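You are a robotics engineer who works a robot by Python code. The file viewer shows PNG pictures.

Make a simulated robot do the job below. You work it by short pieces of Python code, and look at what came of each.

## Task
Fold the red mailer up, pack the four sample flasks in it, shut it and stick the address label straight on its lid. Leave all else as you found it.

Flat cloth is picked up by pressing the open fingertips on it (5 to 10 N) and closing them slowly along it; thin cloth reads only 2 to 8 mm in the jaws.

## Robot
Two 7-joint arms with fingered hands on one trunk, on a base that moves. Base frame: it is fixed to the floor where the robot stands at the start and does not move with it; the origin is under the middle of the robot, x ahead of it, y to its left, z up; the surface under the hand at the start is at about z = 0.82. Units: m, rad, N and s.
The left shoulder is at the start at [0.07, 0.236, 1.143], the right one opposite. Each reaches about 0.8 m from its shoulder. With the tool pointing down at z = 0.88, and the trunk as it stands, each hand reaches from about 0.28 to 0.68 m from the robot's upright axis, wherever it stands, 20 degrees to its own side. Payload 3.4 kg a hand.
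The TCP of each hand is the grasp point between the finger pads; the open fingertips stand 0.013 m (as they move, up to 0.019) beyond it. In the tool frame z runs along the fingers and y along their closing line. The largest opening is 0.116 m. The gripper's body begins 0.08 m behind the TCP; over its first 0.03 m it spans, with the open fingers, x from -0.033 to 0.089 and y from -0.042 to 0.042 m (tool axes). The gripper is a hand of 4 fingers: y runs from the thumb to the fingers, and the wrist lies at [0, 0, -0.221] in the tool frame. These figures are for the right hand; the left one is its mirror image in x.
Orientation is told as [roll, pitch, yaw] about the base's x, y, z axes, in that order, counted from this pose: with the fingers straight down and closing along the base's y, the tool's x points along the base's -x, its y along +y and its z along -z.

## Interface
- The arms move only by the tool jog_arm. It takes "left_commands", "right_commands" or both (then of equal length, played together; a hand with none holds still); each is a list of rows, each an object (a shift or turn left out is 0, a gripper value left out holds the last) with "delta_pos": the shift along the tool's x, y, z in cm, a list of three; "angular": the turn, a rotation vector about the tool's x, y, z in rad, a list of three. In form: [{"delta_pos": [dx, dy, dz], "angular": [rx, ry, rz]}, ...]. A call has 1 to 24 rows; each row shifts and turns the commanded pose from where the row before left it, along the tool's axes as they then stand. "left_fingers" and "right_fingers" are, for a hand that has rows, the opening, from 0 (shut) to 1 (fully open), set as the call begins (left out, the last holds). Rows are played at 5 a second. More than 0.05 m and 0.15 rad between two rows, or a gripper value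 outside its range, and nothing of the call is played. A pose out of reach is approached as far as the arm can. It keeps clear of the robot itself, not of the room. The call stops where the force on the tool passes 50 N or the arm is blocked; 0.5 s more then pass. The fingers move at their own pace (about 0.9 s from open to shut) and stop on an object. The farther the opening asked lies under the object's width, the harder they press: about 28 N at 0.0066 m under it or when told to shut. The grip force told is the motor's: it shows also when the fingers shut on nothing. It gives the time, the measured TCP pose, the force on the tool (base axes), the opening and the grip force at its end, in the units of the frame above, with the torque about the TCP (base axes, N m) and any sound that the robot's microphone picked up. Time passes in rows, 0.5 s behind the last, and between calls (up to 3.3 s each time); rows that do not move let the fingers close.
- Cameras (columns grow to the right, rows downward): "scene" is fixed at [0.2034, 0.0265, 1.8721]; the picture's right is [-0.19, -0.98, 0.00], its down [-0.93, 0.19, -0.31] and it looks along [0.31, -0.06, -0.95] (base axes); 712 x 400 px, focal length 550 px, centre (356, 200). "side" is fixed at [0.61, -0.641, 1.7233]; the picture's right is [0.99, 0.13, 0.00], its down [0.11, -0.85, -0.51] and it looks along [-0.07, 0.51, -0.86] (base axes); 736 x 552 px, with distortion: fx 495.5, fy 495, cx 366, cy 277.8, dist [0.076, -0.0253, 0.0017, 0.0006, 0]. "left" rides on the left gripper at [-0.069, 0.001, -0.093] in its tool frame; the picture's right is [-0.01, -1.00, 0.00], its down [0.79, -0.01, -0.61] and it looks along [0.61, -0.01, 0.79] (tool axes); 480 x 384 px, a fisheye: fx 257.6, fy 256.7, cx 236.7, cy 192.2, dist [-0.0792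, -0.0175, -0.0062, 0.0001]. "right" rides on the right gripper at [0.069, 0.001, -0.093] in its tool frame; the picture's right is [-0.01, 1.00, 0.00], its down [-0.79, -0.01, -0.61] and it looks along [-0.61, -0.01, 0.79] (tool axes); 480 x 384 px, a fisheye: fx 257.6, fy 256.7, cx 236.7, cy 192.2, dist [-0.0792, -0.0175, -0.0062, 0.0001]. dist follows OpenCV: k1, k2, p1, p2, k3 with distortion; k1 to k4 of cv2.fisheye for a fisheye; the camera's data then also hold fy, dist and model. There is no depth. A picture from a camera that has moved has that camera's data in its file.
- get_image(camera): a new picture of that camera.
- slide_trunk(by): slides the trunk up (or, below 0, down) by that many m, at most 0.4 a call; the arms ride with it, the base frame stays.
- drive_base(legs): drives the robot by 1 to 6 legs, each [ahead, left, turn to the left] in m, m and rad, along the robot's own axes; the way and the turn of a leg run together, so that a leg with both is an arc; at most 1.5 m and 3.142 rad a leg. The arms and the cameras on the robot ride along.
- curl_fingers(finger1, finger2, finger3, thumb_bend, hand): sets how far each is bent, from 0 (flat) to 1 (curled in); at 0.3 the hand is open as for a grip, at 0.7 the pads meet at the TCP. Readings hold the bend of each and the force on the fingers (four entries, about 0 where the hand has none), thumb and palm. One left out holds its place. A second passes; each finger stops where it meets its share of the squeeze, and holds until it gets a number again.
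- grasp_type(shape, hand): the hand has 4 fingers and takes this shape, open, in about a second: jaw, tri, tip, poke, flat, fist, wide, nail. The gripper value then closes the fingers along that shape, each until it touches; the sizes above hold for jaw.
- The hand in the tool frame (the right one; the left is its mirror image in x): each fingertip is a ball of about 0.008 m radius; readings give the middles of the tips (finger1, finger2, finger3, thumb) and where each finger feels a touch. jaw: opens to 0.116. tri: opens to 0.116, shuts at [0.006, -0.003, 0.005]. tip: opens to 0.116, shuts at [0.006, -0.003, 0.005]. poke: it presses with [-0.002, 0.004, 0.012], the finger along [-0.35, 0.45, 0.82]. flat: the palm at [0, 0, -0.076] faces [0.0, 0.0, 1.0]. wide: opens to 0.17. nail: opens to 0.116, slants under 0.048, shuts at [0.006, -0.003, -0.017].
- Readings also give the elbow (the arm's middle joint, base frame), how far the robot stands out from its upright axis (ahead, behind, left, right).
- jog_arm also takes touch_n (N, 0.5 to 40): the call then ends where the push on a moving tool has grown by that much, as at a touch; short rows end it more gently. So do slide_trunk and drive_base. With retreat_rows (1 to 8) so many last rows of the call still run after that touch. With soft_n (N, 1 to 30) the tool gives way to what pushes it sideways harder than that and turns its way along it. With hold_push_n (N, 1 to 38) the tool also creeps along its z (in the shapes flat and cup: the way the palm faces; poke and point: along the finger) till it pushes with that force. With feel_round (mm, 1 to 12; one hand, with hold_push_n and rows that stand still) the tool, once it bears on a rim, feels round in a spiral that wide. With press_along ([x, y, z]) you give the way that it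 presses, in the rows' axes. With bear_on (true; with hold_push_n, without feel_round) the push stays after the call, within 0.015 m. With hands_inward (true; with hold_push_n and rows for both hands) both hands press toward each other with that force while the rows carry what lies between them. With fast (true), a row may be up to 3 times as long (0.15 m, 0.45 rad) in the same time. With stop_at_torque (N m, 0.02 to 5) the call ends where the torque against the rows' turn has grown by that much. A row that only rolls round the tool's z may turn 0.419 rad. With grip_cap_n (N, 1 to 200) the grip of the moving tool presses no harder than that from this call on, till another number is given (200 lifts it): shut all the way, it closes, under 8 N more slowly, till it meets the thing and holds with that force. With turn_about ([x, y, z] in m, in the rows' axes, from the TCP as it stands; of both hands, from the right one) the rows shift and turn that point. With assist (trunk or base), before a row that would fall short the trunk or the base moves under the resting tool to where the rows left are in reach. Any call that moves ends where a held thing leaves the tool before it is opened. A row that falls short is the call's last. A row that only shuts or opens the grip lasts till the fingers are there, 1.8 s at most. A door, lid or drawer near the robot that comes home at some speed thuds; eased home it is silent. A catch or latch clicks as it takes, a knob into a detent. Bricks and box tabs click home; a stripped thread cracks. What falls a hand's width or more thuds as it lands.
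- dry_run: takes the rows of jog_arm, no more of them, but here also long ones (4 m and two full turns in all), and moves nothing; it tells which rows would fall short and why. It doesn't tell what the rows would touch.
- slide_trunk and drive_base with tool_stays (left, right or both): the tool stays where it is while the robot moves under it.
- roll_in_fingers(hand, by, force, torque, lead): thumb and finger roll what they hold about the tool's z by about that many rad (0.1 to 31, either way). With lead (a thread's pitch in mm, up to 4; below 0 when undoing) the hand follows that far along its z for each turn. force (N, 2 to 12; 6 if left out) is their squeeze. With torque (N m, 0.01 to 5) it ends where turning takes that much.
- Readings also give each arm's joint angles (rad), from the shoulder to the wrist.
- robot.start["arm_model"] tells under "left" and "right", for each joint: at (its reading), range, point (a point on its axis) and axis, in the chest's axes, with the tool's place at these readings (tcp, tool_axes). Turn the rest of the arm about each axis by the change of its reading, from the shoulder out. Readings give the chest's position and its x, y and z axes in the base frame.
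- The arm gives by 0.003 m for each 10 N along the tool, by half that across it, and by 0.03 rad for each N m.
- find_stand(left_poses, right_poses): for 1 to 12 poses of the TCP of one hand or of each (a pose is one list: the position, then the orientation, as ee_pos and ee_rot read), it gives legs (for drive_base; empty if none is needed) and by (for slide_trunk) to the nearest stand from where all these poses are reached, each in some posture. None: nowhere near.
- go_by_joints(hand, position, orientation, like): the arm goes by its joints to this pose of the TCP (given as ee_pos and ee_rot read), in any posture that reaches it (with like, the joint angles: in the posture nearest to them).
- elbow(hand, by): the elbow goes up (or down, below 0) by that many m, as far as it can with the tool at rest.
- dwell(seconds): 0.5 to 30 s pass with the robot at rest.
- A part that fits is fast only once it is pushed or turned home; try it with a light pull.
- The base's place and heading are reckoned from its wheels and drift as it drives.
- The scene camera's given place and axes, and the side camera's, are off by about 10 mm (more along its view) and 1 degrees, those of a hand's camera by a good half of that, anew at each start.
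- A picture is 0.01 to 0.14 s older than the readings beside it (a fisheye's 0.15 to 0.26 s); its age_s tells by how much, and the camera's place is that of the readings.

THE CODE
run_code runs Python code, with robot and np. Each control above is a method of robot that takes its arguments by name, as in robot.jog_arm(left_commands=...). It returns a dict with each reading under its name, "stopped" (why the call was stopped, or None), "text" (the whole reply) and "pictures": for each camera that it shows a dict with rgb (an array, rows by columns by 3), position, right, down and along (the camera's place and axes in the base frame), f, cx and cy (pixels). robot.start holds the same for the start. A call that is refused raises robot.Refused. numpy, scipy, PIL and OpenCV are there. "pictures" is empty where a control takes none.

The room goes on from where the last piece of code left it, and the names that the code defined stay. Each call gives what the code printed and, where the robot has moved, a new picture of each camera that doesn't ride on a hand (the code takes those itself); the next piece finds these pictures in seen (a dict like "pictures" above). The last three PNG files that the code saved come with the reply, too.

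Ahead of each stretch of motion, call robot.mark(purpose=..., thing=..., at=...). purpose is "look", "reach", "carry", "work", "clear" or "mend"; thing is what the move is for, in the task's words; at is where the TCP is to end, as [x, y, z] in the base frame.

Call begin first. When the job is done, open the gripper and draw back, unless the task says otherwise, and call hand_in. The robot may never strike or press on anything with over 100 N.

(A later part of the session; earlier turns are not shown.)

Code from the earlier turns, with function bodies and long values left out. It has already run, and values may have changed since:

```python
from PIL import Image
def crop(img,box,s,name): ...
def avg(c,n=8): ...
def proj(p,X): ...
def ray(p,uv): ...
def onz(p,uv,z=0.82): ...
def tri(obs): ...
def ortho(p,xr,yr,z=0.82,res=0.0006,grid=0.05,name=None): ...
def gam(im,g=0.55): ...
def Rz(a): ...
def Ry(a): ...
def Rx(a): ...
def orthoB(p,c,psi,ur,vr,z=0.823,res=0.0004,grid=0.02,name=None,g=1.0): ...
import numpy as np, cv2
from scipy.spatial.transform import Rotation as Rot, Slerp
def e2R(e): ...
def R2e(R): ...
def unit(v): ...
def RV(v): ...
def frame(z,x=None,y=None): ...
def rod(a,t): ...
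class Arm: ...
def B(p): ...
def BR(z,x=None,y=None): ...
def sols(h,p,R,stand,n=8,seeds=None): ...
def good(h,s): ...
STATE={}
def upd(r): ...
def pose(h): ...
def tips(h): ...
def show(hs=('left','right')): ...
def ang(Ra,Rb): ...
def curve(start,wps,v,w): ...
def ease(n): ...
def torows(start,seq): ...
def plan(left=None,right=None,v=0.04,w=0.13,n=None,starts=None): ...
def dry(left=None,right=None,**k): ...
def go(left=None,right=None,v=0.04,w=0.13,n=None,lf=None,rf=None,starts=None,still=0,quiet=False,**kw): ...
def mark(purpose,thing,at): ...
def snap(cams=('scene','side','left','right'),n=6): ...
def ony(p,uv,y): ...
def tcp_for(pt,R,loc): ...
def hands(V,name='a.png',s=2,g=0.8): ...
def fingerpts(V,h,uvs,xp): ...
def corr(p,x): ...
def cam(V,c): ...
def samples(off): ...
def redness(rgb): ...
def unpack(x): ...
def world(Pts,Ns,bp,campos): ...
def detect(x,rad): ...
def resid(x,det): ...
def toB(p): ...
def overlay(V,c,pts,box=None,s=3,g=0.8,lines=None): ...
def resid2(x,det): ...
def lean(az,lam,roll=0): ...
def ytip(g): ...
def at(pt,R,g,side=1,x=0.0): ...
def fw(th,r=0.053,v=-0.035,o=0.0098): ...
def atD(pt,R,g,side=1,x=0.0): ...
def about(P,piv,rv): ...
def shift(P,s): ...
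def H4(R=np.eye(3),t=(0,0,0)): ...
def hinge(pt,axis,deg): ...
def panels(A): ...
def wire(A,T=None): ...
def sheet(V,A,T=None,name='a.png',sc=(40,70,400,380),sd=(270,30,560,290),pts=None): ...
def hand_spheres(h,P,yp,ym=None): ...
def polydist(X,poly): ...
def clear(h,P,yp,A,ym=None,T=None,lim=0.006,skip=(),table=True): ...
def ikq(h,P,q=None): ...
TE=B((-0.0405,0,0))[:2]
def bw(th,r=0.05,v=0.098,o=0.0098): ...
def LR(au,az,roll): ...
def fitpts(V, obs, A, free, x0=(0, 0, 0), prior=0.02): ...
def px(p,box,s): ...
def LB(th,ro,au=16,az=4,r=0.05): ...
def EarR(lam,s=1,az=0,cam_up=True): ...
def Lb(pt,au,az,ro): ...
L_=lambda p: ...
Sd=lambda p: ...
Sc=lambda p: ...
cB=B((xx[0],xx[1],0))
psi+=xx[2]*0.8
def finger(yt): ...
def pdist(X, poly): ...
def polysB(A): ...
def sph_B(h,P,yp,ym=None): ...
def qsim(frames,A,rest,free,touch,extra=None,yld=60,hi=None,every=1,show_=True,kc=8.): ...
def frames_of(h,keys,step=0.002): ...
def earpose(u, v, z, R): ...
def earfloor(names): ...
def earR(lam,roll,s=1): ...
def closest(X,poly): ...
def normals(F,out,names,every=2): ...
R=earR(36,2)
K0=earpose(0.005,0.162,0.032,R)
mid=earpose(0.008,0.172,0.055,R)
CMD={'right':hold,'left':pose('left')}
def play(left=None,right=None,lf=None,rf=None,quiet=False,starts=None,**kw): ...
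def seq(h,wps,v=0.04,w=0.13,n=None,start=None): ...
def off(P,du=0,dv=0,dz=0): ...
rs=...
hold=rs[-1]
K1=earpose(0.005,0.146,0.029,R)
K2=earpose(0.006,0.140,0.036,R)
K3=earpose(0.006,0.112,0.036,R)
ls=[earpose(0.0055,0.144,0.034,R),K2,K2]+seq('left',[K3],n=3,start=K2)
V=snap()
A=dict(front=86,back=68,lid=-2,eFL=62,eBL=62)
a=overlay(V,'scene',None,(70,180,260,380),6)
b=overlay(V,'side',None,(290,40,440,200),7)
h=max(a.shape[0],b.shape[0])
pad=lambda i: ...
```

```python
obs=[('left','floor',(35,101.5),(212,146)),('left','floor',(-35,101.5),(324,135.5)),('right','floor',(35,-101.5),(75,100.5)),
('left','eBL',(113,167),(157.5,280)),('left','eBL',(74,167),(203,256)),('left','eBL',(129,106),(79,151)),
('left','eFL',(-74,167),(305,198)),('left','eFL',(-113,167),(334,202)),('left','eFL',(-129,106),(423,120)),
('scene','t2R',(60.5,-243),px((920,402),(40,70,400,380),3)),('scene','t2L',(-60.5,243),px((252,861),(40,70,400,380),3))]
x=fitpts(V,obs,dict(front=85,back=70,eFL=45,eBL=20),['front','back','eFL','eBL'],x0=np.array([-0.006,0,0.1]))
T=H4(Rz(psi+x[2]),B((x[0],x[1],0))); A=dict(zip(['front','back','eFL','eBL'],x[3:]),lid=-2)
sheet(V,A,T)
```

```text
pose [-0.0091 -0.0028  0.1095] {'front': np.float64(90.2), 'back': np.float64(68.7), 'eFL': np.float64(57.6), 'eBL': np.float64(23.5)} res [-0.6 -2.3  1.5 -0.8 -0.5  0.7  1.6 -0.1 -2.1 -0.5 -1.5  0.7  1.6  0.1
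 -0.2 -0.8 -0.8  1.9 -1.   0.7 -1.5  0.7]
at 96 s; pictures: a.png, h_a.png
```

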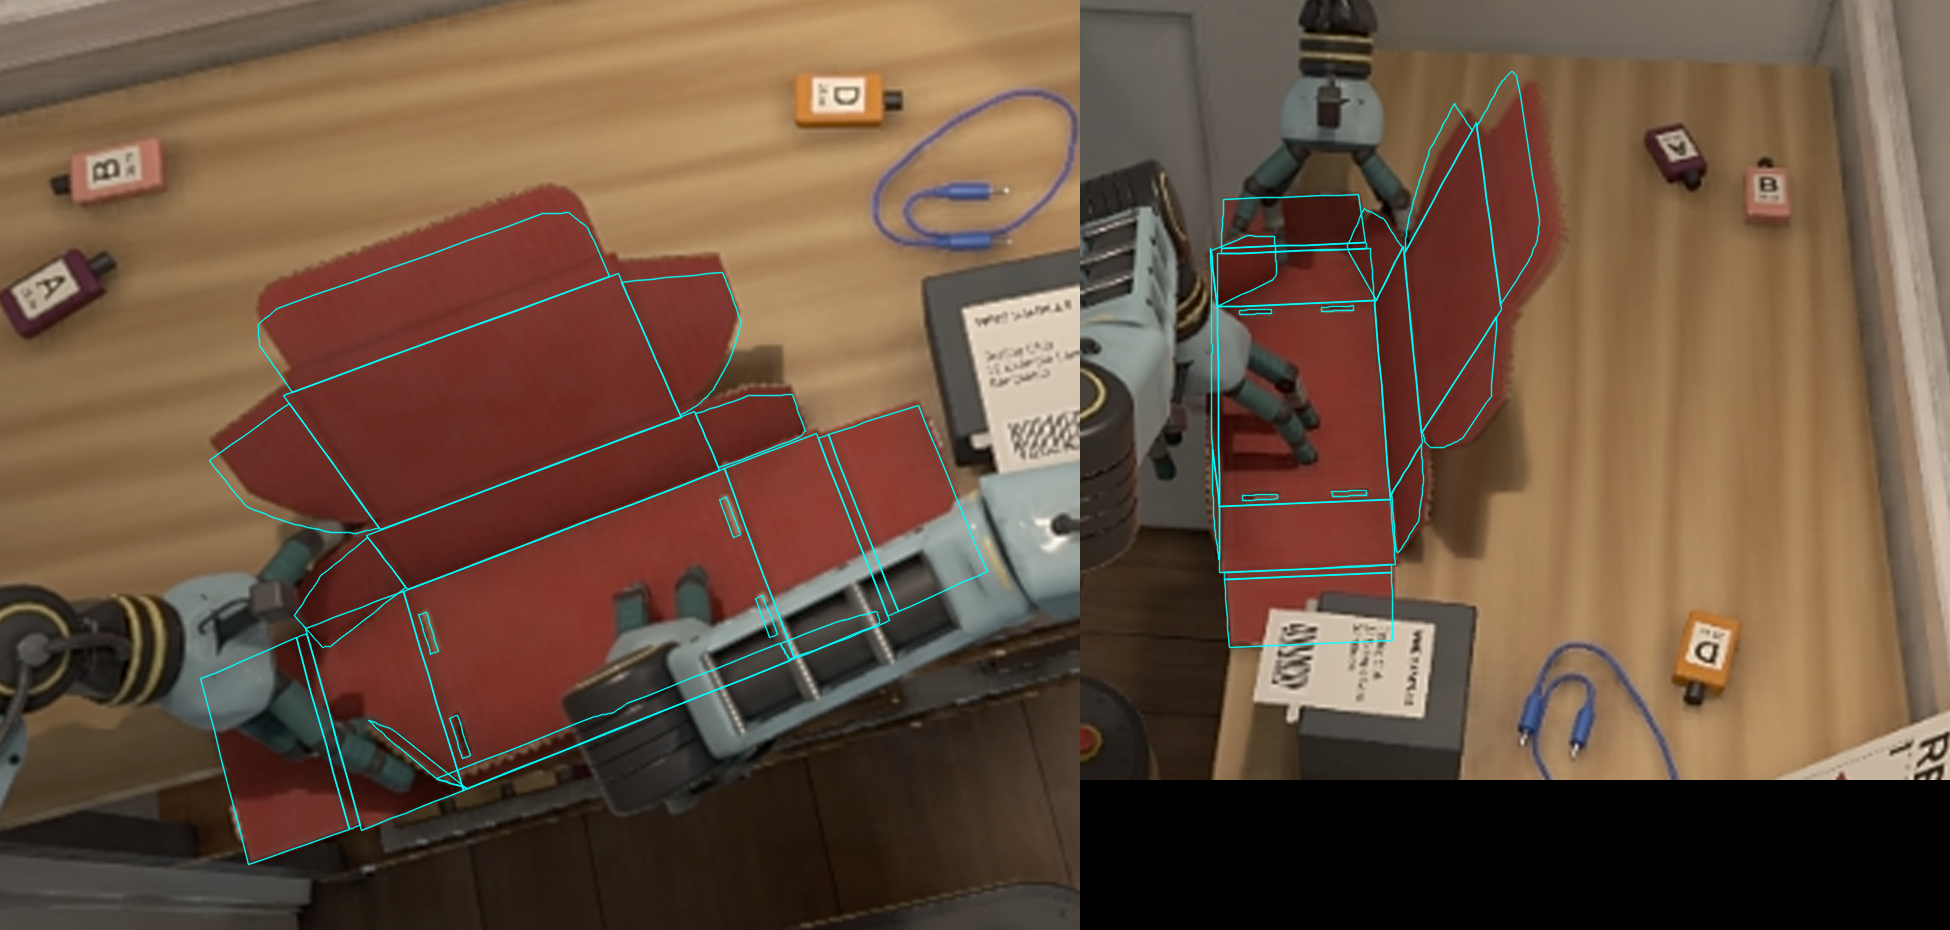

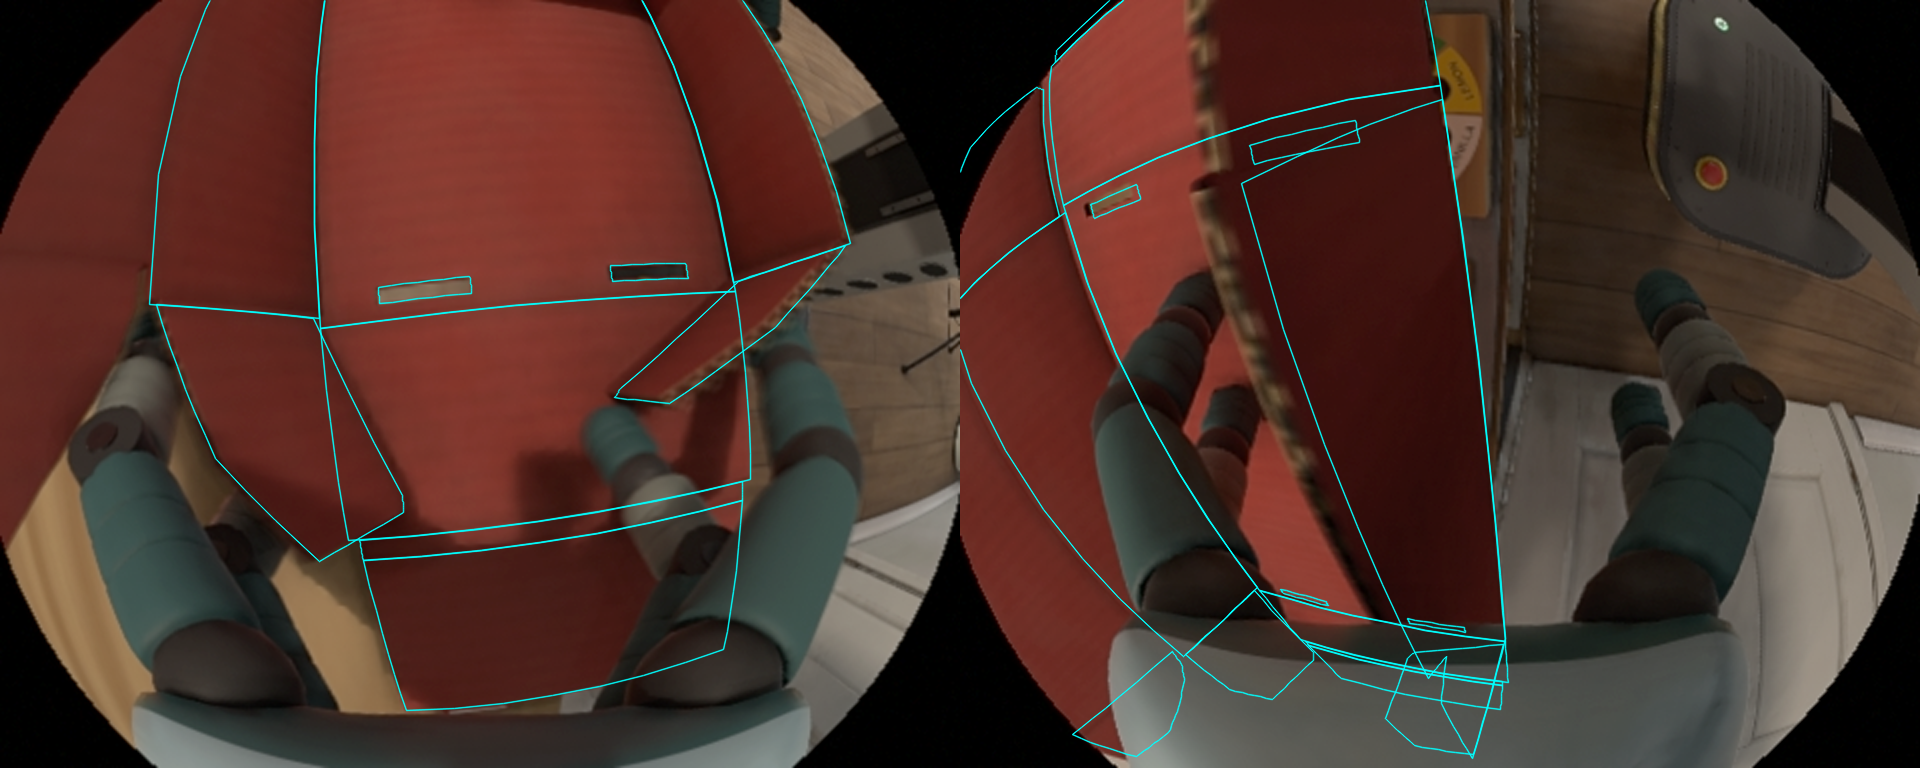

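```python
def setbox(x):
    global cB,psi
    cB=B((x[0],x[1],0)); psi=psi+x[2]; print('box',cB.round(4),round(psi,4))
setbox(x)
print(np.round([toB(t) for t in tips('left')],4)); print(np.round([toB(t) for t in tips('right')],4))
print(proj(cam(V,'left'),np.array(tips('left')))*2)
g=robot.get_image(camera='left'); print(g.keys()); print(g['text'][:600])
Image.fromarray(overlay(V,'left',np.array(tips('left')),None,3)).save('a.png')
for v in (0.25,0.1,-0.1,-0.25):
    # table edge in box frame
    n=np.array([np.cos(.0534),np.sin(.0534)]); p=B((0,v,0))[:2]; print(v, -((p-TE)@n)/(Rz(psi)[:2,0]@n))
```

```text
box [0.4438 0.2103 0.823 ] 0.181
[[ 0.1132  0.1103  0.0442]
 [ 0.0789  0.1378  0.0133]
 [-0.0128  0.1484  0.016 ]
 [-0.0537  0.1292  0.0496]]
[[-0.1114 -0.0515 -0.0234]
 [-0.1066 -0.0136 -0.0243]
 [ 0.006  -0.0314  0.0061]
 [ 0.0022 -0.0683  0.0057]]
[[111.8681143  344.00250535]
 [276.20379711 432.89713105]
 [619.56653572 434.80501573]
 [803.48210006 343.81725592]]
dict_keys(['stopped', 'text', 'taken', 'pictures'])
taken
0.25 0.004833919582518738
0.1 -0.014416610727367085
-0.1 -0.04008398447388151
-0.25 -0.05933451478376732
at 96 s; pictures: a.png
```

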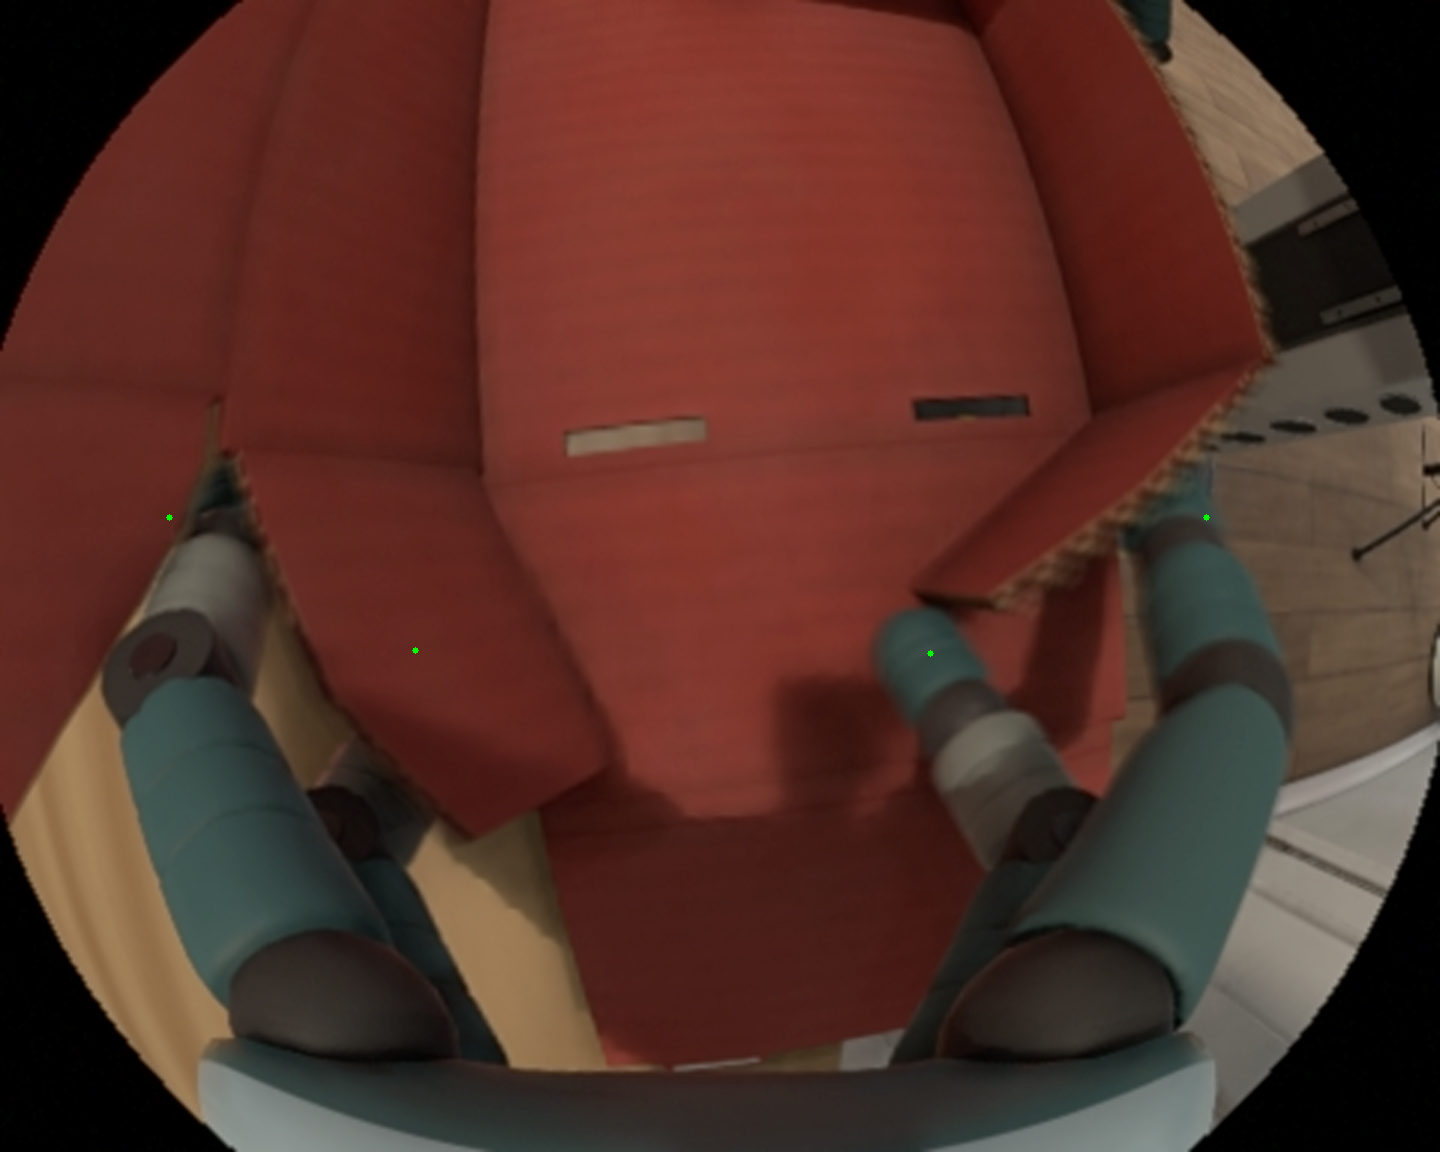

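```python
R=earR(36,2)
K2=earpose(0.006,0.143,0.038,R)
P0=CMD['left']; sl=Slerp([0,1],Rot.from_matrix([P0[1],R]))
w1=(off(P0,-0.002,0.013,0.002)[0],sl(0.25).as_matrix())
ls=[w1]+seq('left',[K2],n=2,start=w1)+[K2,K2]
mark('mend','red mailer: get both upper fingers onto the left ears',K2[0])
r=play(left=ls,lf=0.495,grip_cap_n=14)
print(STATE['left_fingertips'],STATE['left_bend'])
print(np.round([toB(t) for t in tips('left')],4))
V=snap(); A=dict(front=86,back=68,lid=-2,eFL=33,eBL=36); sheet(V,A)
```

```text
5 rows
t 98.8 stopped None base [0.0315, 0.0673, -0.003] chest [0.0293, 0.0699, 1.1395]
  left pos [0.4199, 0.3705, 0.8561] rot [-0.045, -0.628, -1.366] F [0.4, 2.2, 0.5] M [-0.03, -0.02, 0.05] gap 0.0665 gf 0.8 ff [1.1, 0.0, 0.0, 0.0, 0.5, 0.0]
     q [0.394, 1.585, -0.731, 1.941, -1.037, 1.018, -2.855] elbow [0.1237, 0.5787, 1.1365]
  > left_mean force: [0.36, 0.35, 0.04]
  > left_touch: [[-0.0224, 0.0471, 0.0067], -, -, [-0.0232, -0.0422, 0.0083]]
  > right_mean force: [-4.74, -4.92, 21.77]
  > right_touch: [-, -, [-0.0192, -0.0592, 0.0104], [0.0187, -0.0591, 0.0095]]
  > left joints allow a turn about the tool's z of: [0.0, -5.76]
[[-0.0188, 0.0536, 0.0044], [0.0187, 0.0198, 0.0041], [0.0187, -0.0201, 0.0039], [-0.0172, -0.0494, 0.0053]] [0.39, 0.62, 0.62, 0.4]
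[[ 0.0591  0.144   0.0386]
 [ 0.0246  0.1746  0.0181]
 [-0.0153  0.1748  0.0197]
 [-0.0439  0.145   0.0407]]
at 99 s; pictures: scene, side, a.png, h_a.png
```

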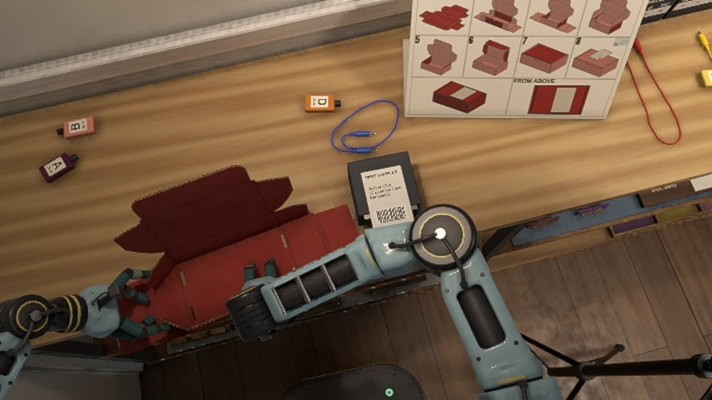

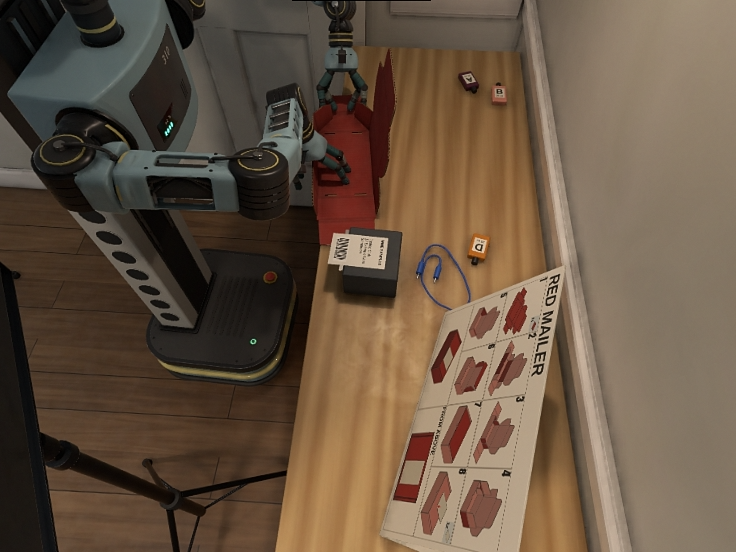

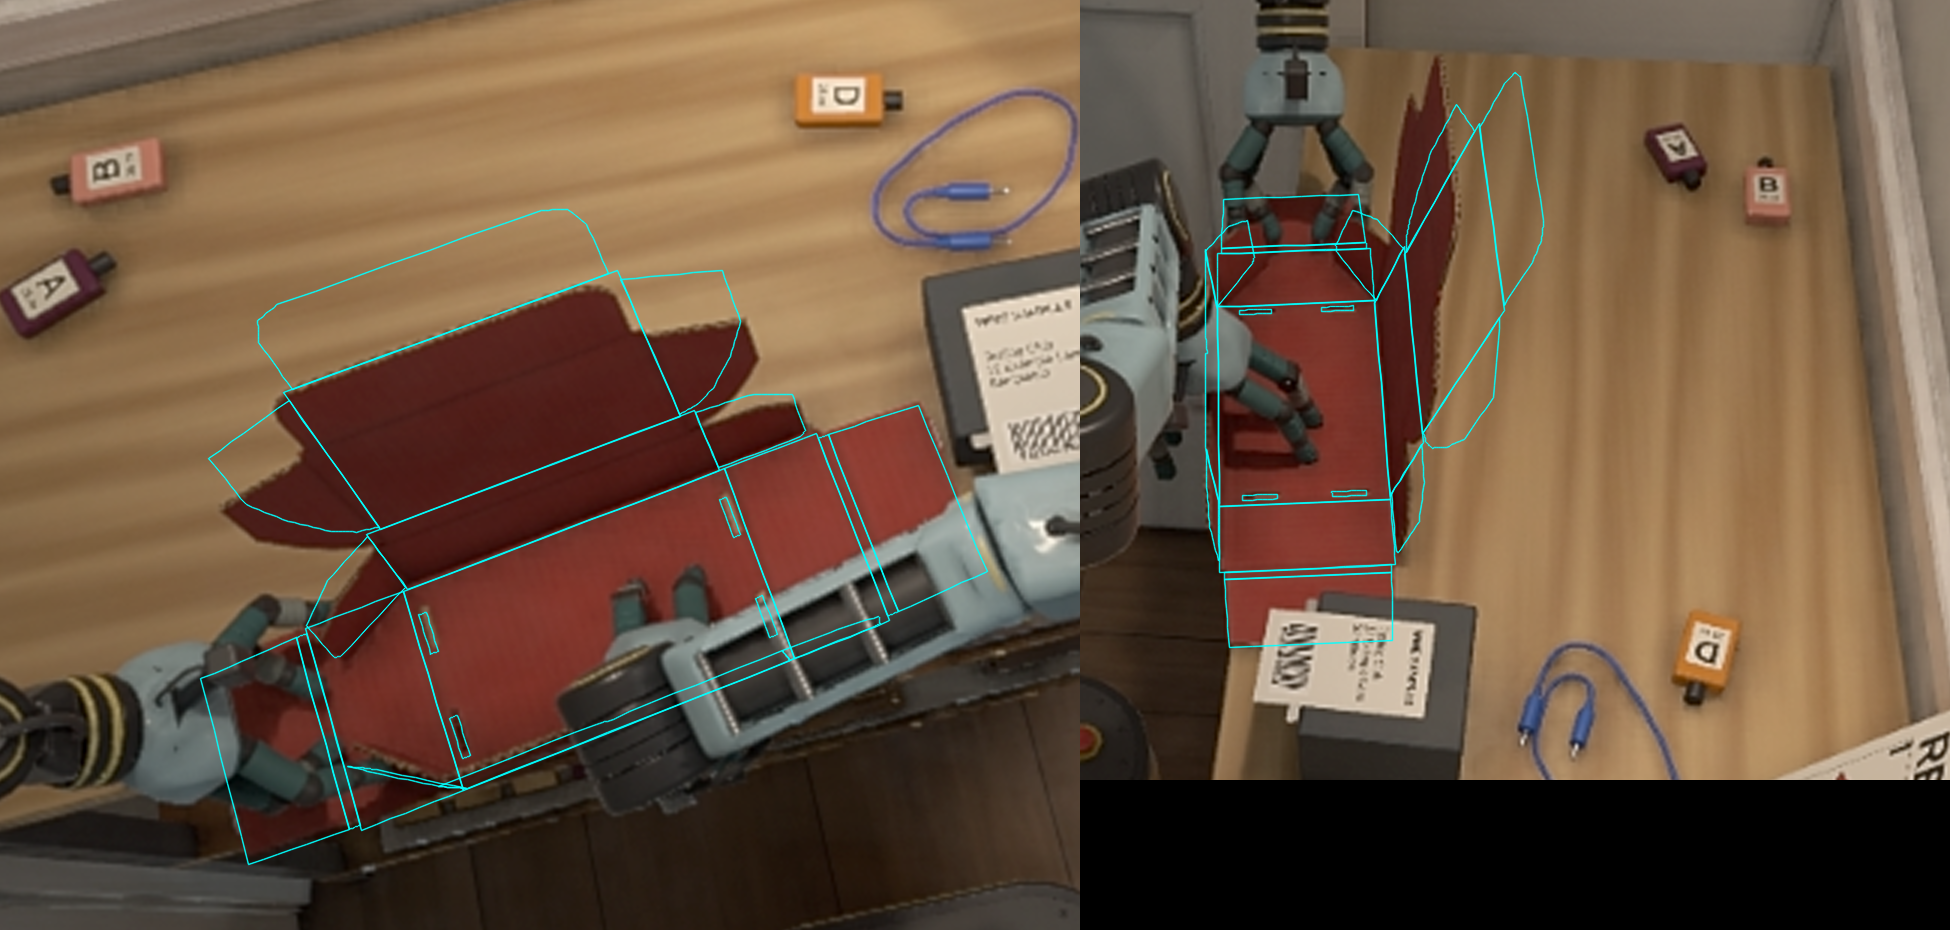

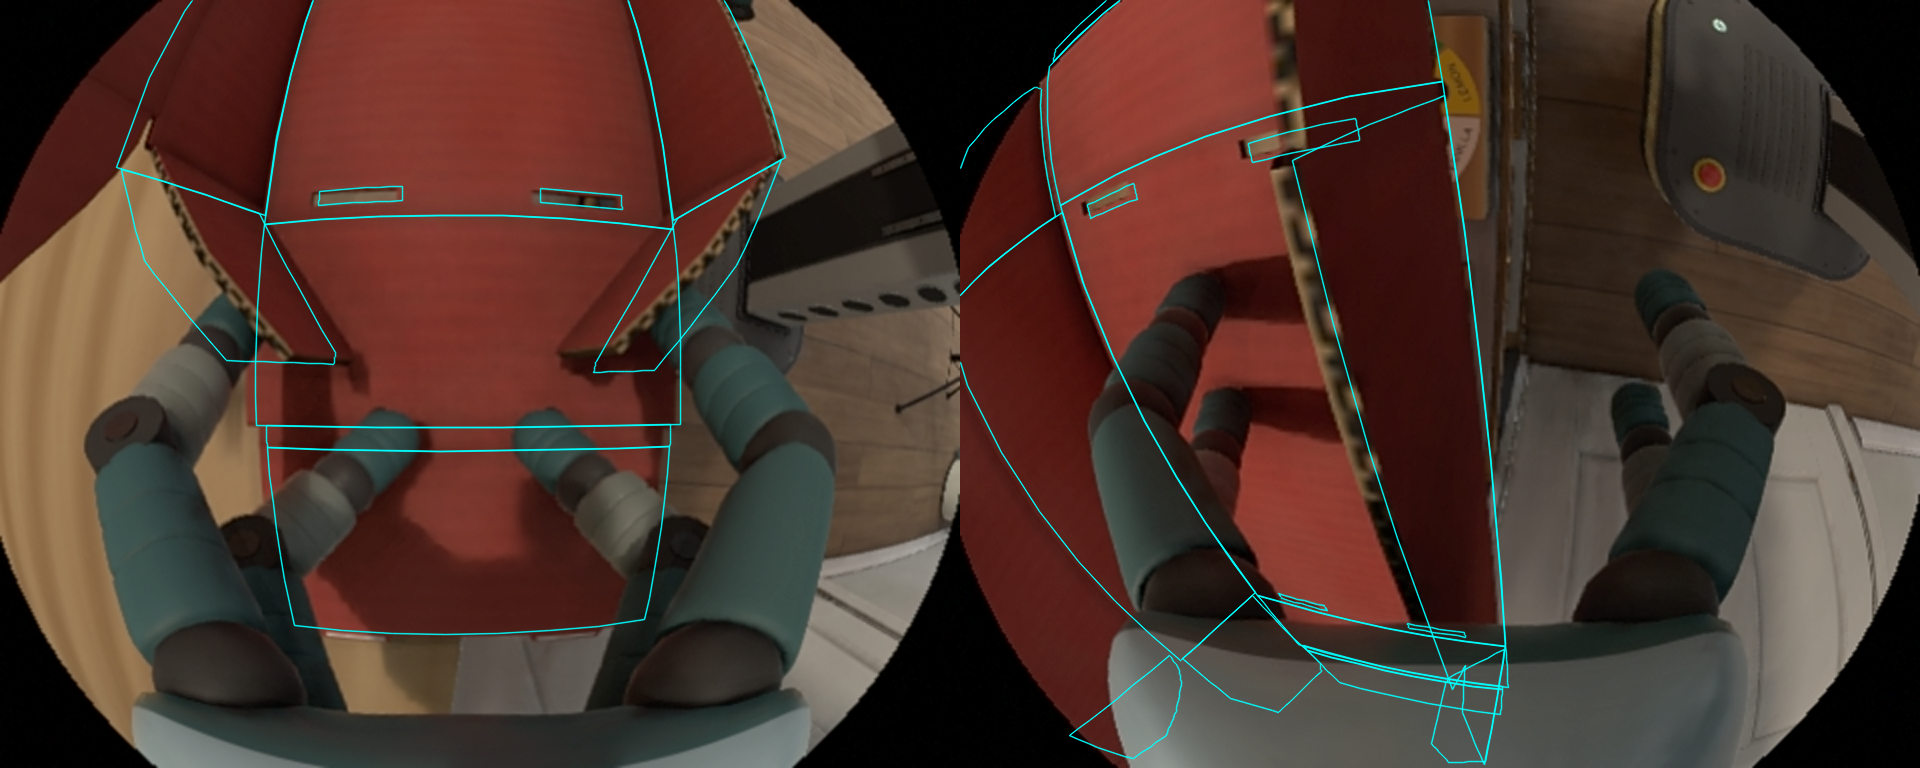

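```python
K3=earpose(0.006,0.108,0.038,R)
K4=earpose(0.006,0.076,0.038,R)
mark('work','red mailer: fold the left ears in',K4[0])
r=play(left=seq('left',[K3],n=5))
print(STATE['left_fingertips'],STATE['left_bend'])
print(np.round([toB(t) for t in tips('left')],4))
V=snap(); A=dict(front=81,back=66,lid=-2,eFL=85,eBL=85); sheet(V,A)
```

```text
5 rows
t 100.4 stopped None base [0.0315, 0.0673, -0.003] chest [0.0301, 0.0708, 1.1398]
  left pos [0.4262, 0.3394, 0.8545] rot [-0.042, -0.63, -1.368] F [-0.2, 4.6, 2.4] M [-0.03, 0.01, 0.0] gap 0.0822 gf 0.4 ff [2.2, 0.0, 0.1, 0.1, 2.0, 0.1]
     q [0.417, 1.494, -0.716, 1.986, -1.159, 1.023, -2.712] elbow [0.1374, 0.5766, 1.1114]
  > left_touch: [[-0.023, 0.0574, 0.0125], -, -, [-0.0229, -0.0549, 0.0118]]
  > right_touch: [-, -, [-0.0192, -0.0585, 0.0104], [0.0189, -0.0591, 0.0097]]
  > left joints allow a turn about the tool's z of: [0.175, -5.585]
[[-0.0193, 0.0521, 0.0051], [0.0189, 0.0484, 0.0038], [0.0191, -0.0488, 0.0045], [-0.0182, -0.0498, 0.003]] [0.4, 0.42, 0.42, 0.42]
[[ 0.0582  0.1114  0.037 ]
 [ 0.0538  0.1431  0.0157]
 [-0.0433  0.1431  0.0183]
 [-0.0436  0.1139  0.0415]]
at 100 s; pictures: scene, side, a.png, h_a.png
```

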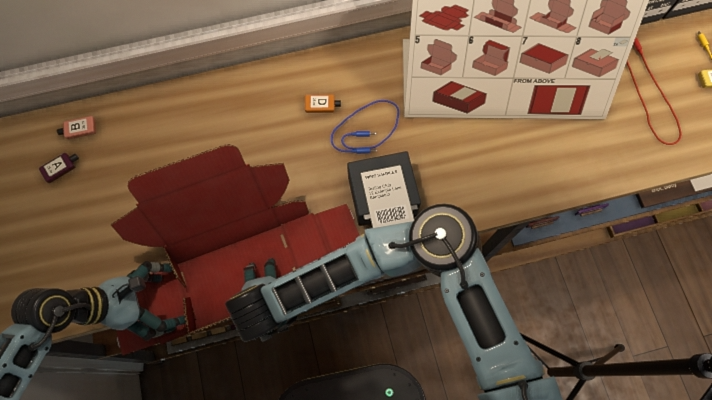

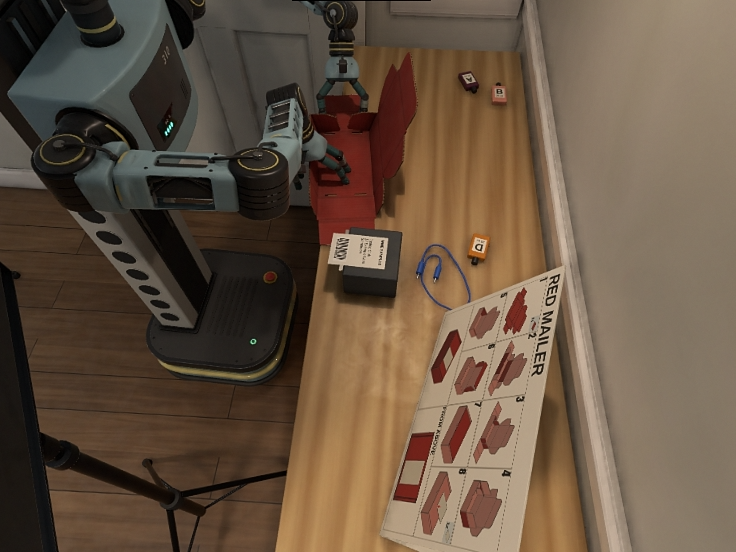

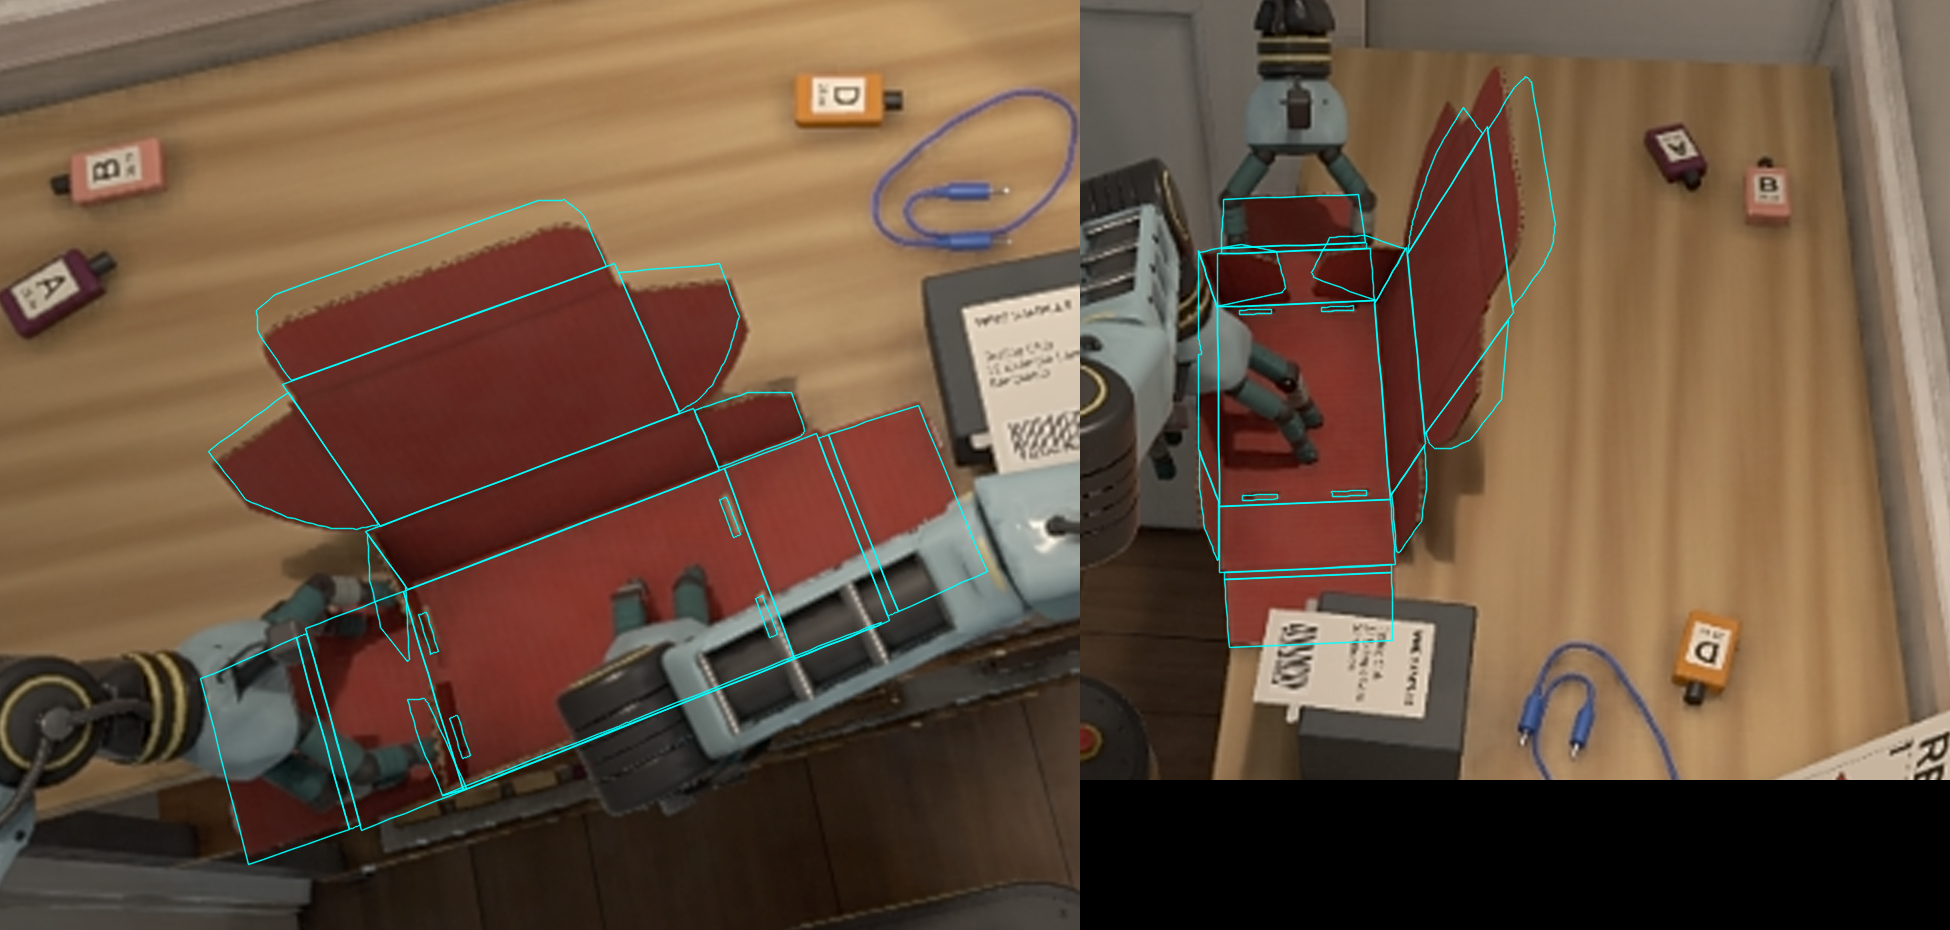

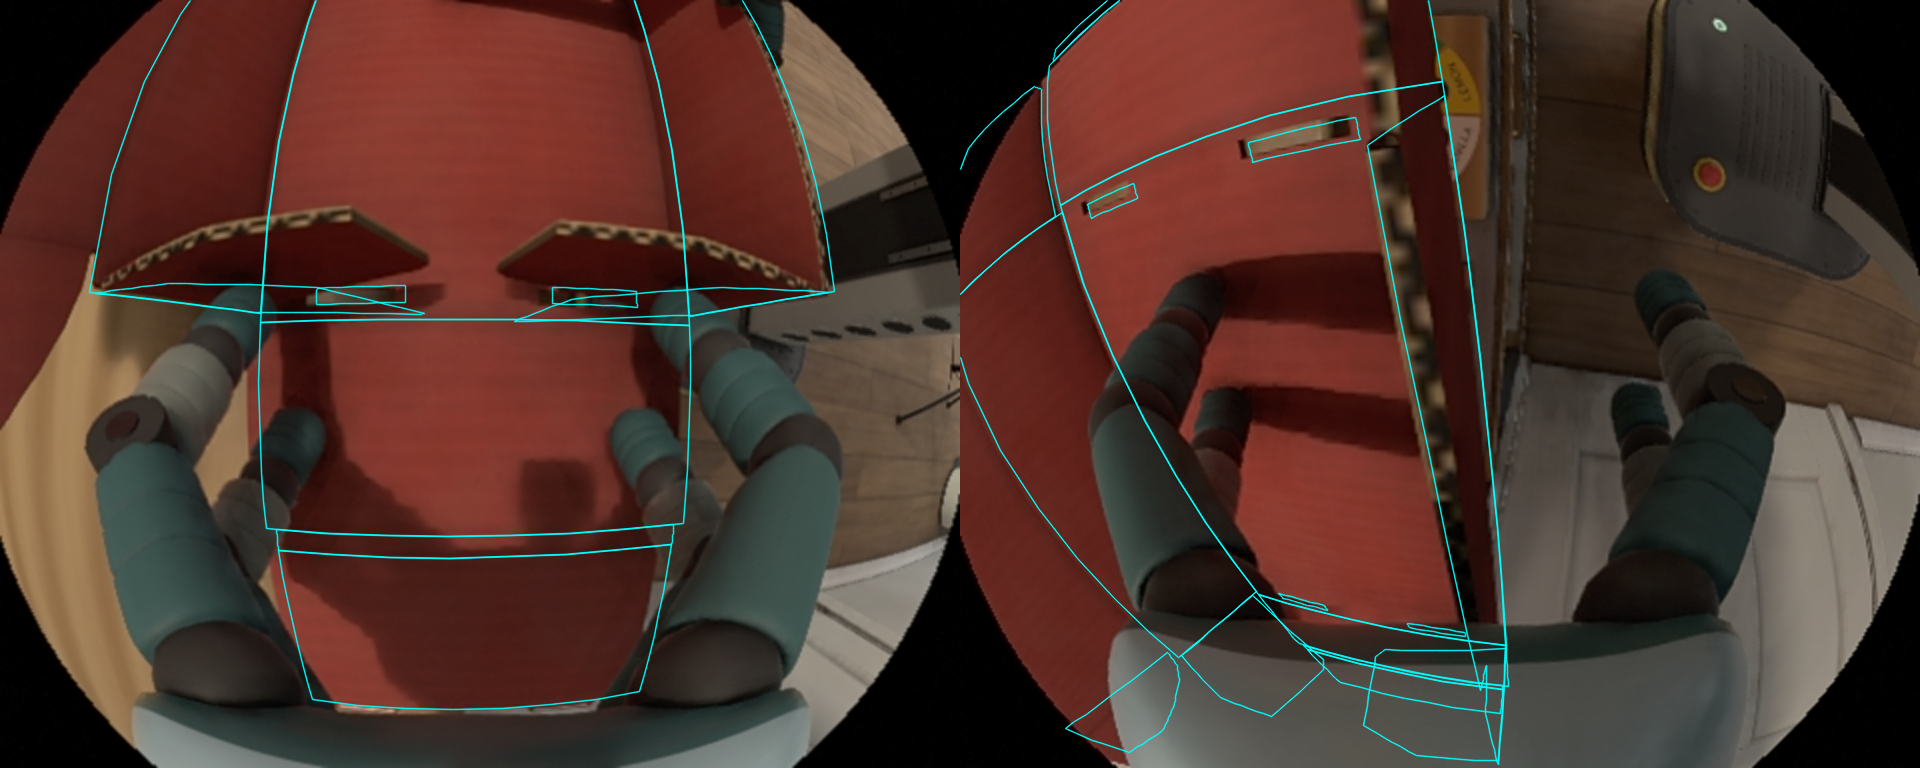

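```python
r=play(left=seq('left',[K4],n=5))
print(STATE['left_fingertips'],STATE['left_bend'])
print(np.round([toB(t) for t in tips('left')],4))
V=snap(); A=dict(front=75,back=60,lid=-2,eFL=140,eBL=140); sheet(V,A)
```

```text
5 rows
t 102.0 stopped None base [0.0315, 0.0673, -0.003] chest [0.0293, 0.0708, 1.1385]
  left pos [0.4333, 0.3061, 0.8549] rot [-0.045, -0.627, -1.369] F [-1.5, 2.1, 0.7] M [0.0, 0.01, 0.01] gap 0.0819 gf 0.3 ff [0.9, 0.1, 0.0, 0.1, 0.9, 0.1]
     q [0.456, 1.391, -0.719, 2.016, -1.281, 1.049, -2.574] elbow [0.1523, 0.5729, 1.0867]
  > left_touch: [[-0.0235, 0.0565, 0.0128], -, -, [-0.0231, -0.0553, 0.0114]]
  > right_touch: [-, -, [-0.019, -0.0588, 0.0101], [0.0181, -0.0591, 0.0099]]
  > left joints allow a turn about the tool's z of: [0.349, -5.585]
[[-0.0195, 0.0509, 0.0058], [0.0195, 0.0484, 0.0039], [0.0191, -0.0488, 0.0045], [-0.0182, -0.0498, 0.003]] [0.4, 0.42, 0.42, 0.42]
[[ 0.0579  0.0767  0.0368]
 [ 0.0548  0.1094  0.0155]
 [-0.0424  0.1092  0.0188]
 [-0.0427  0.0799  0.042 ]]
at 102 s; pictures: scene, side, a.png, h_a.png
```

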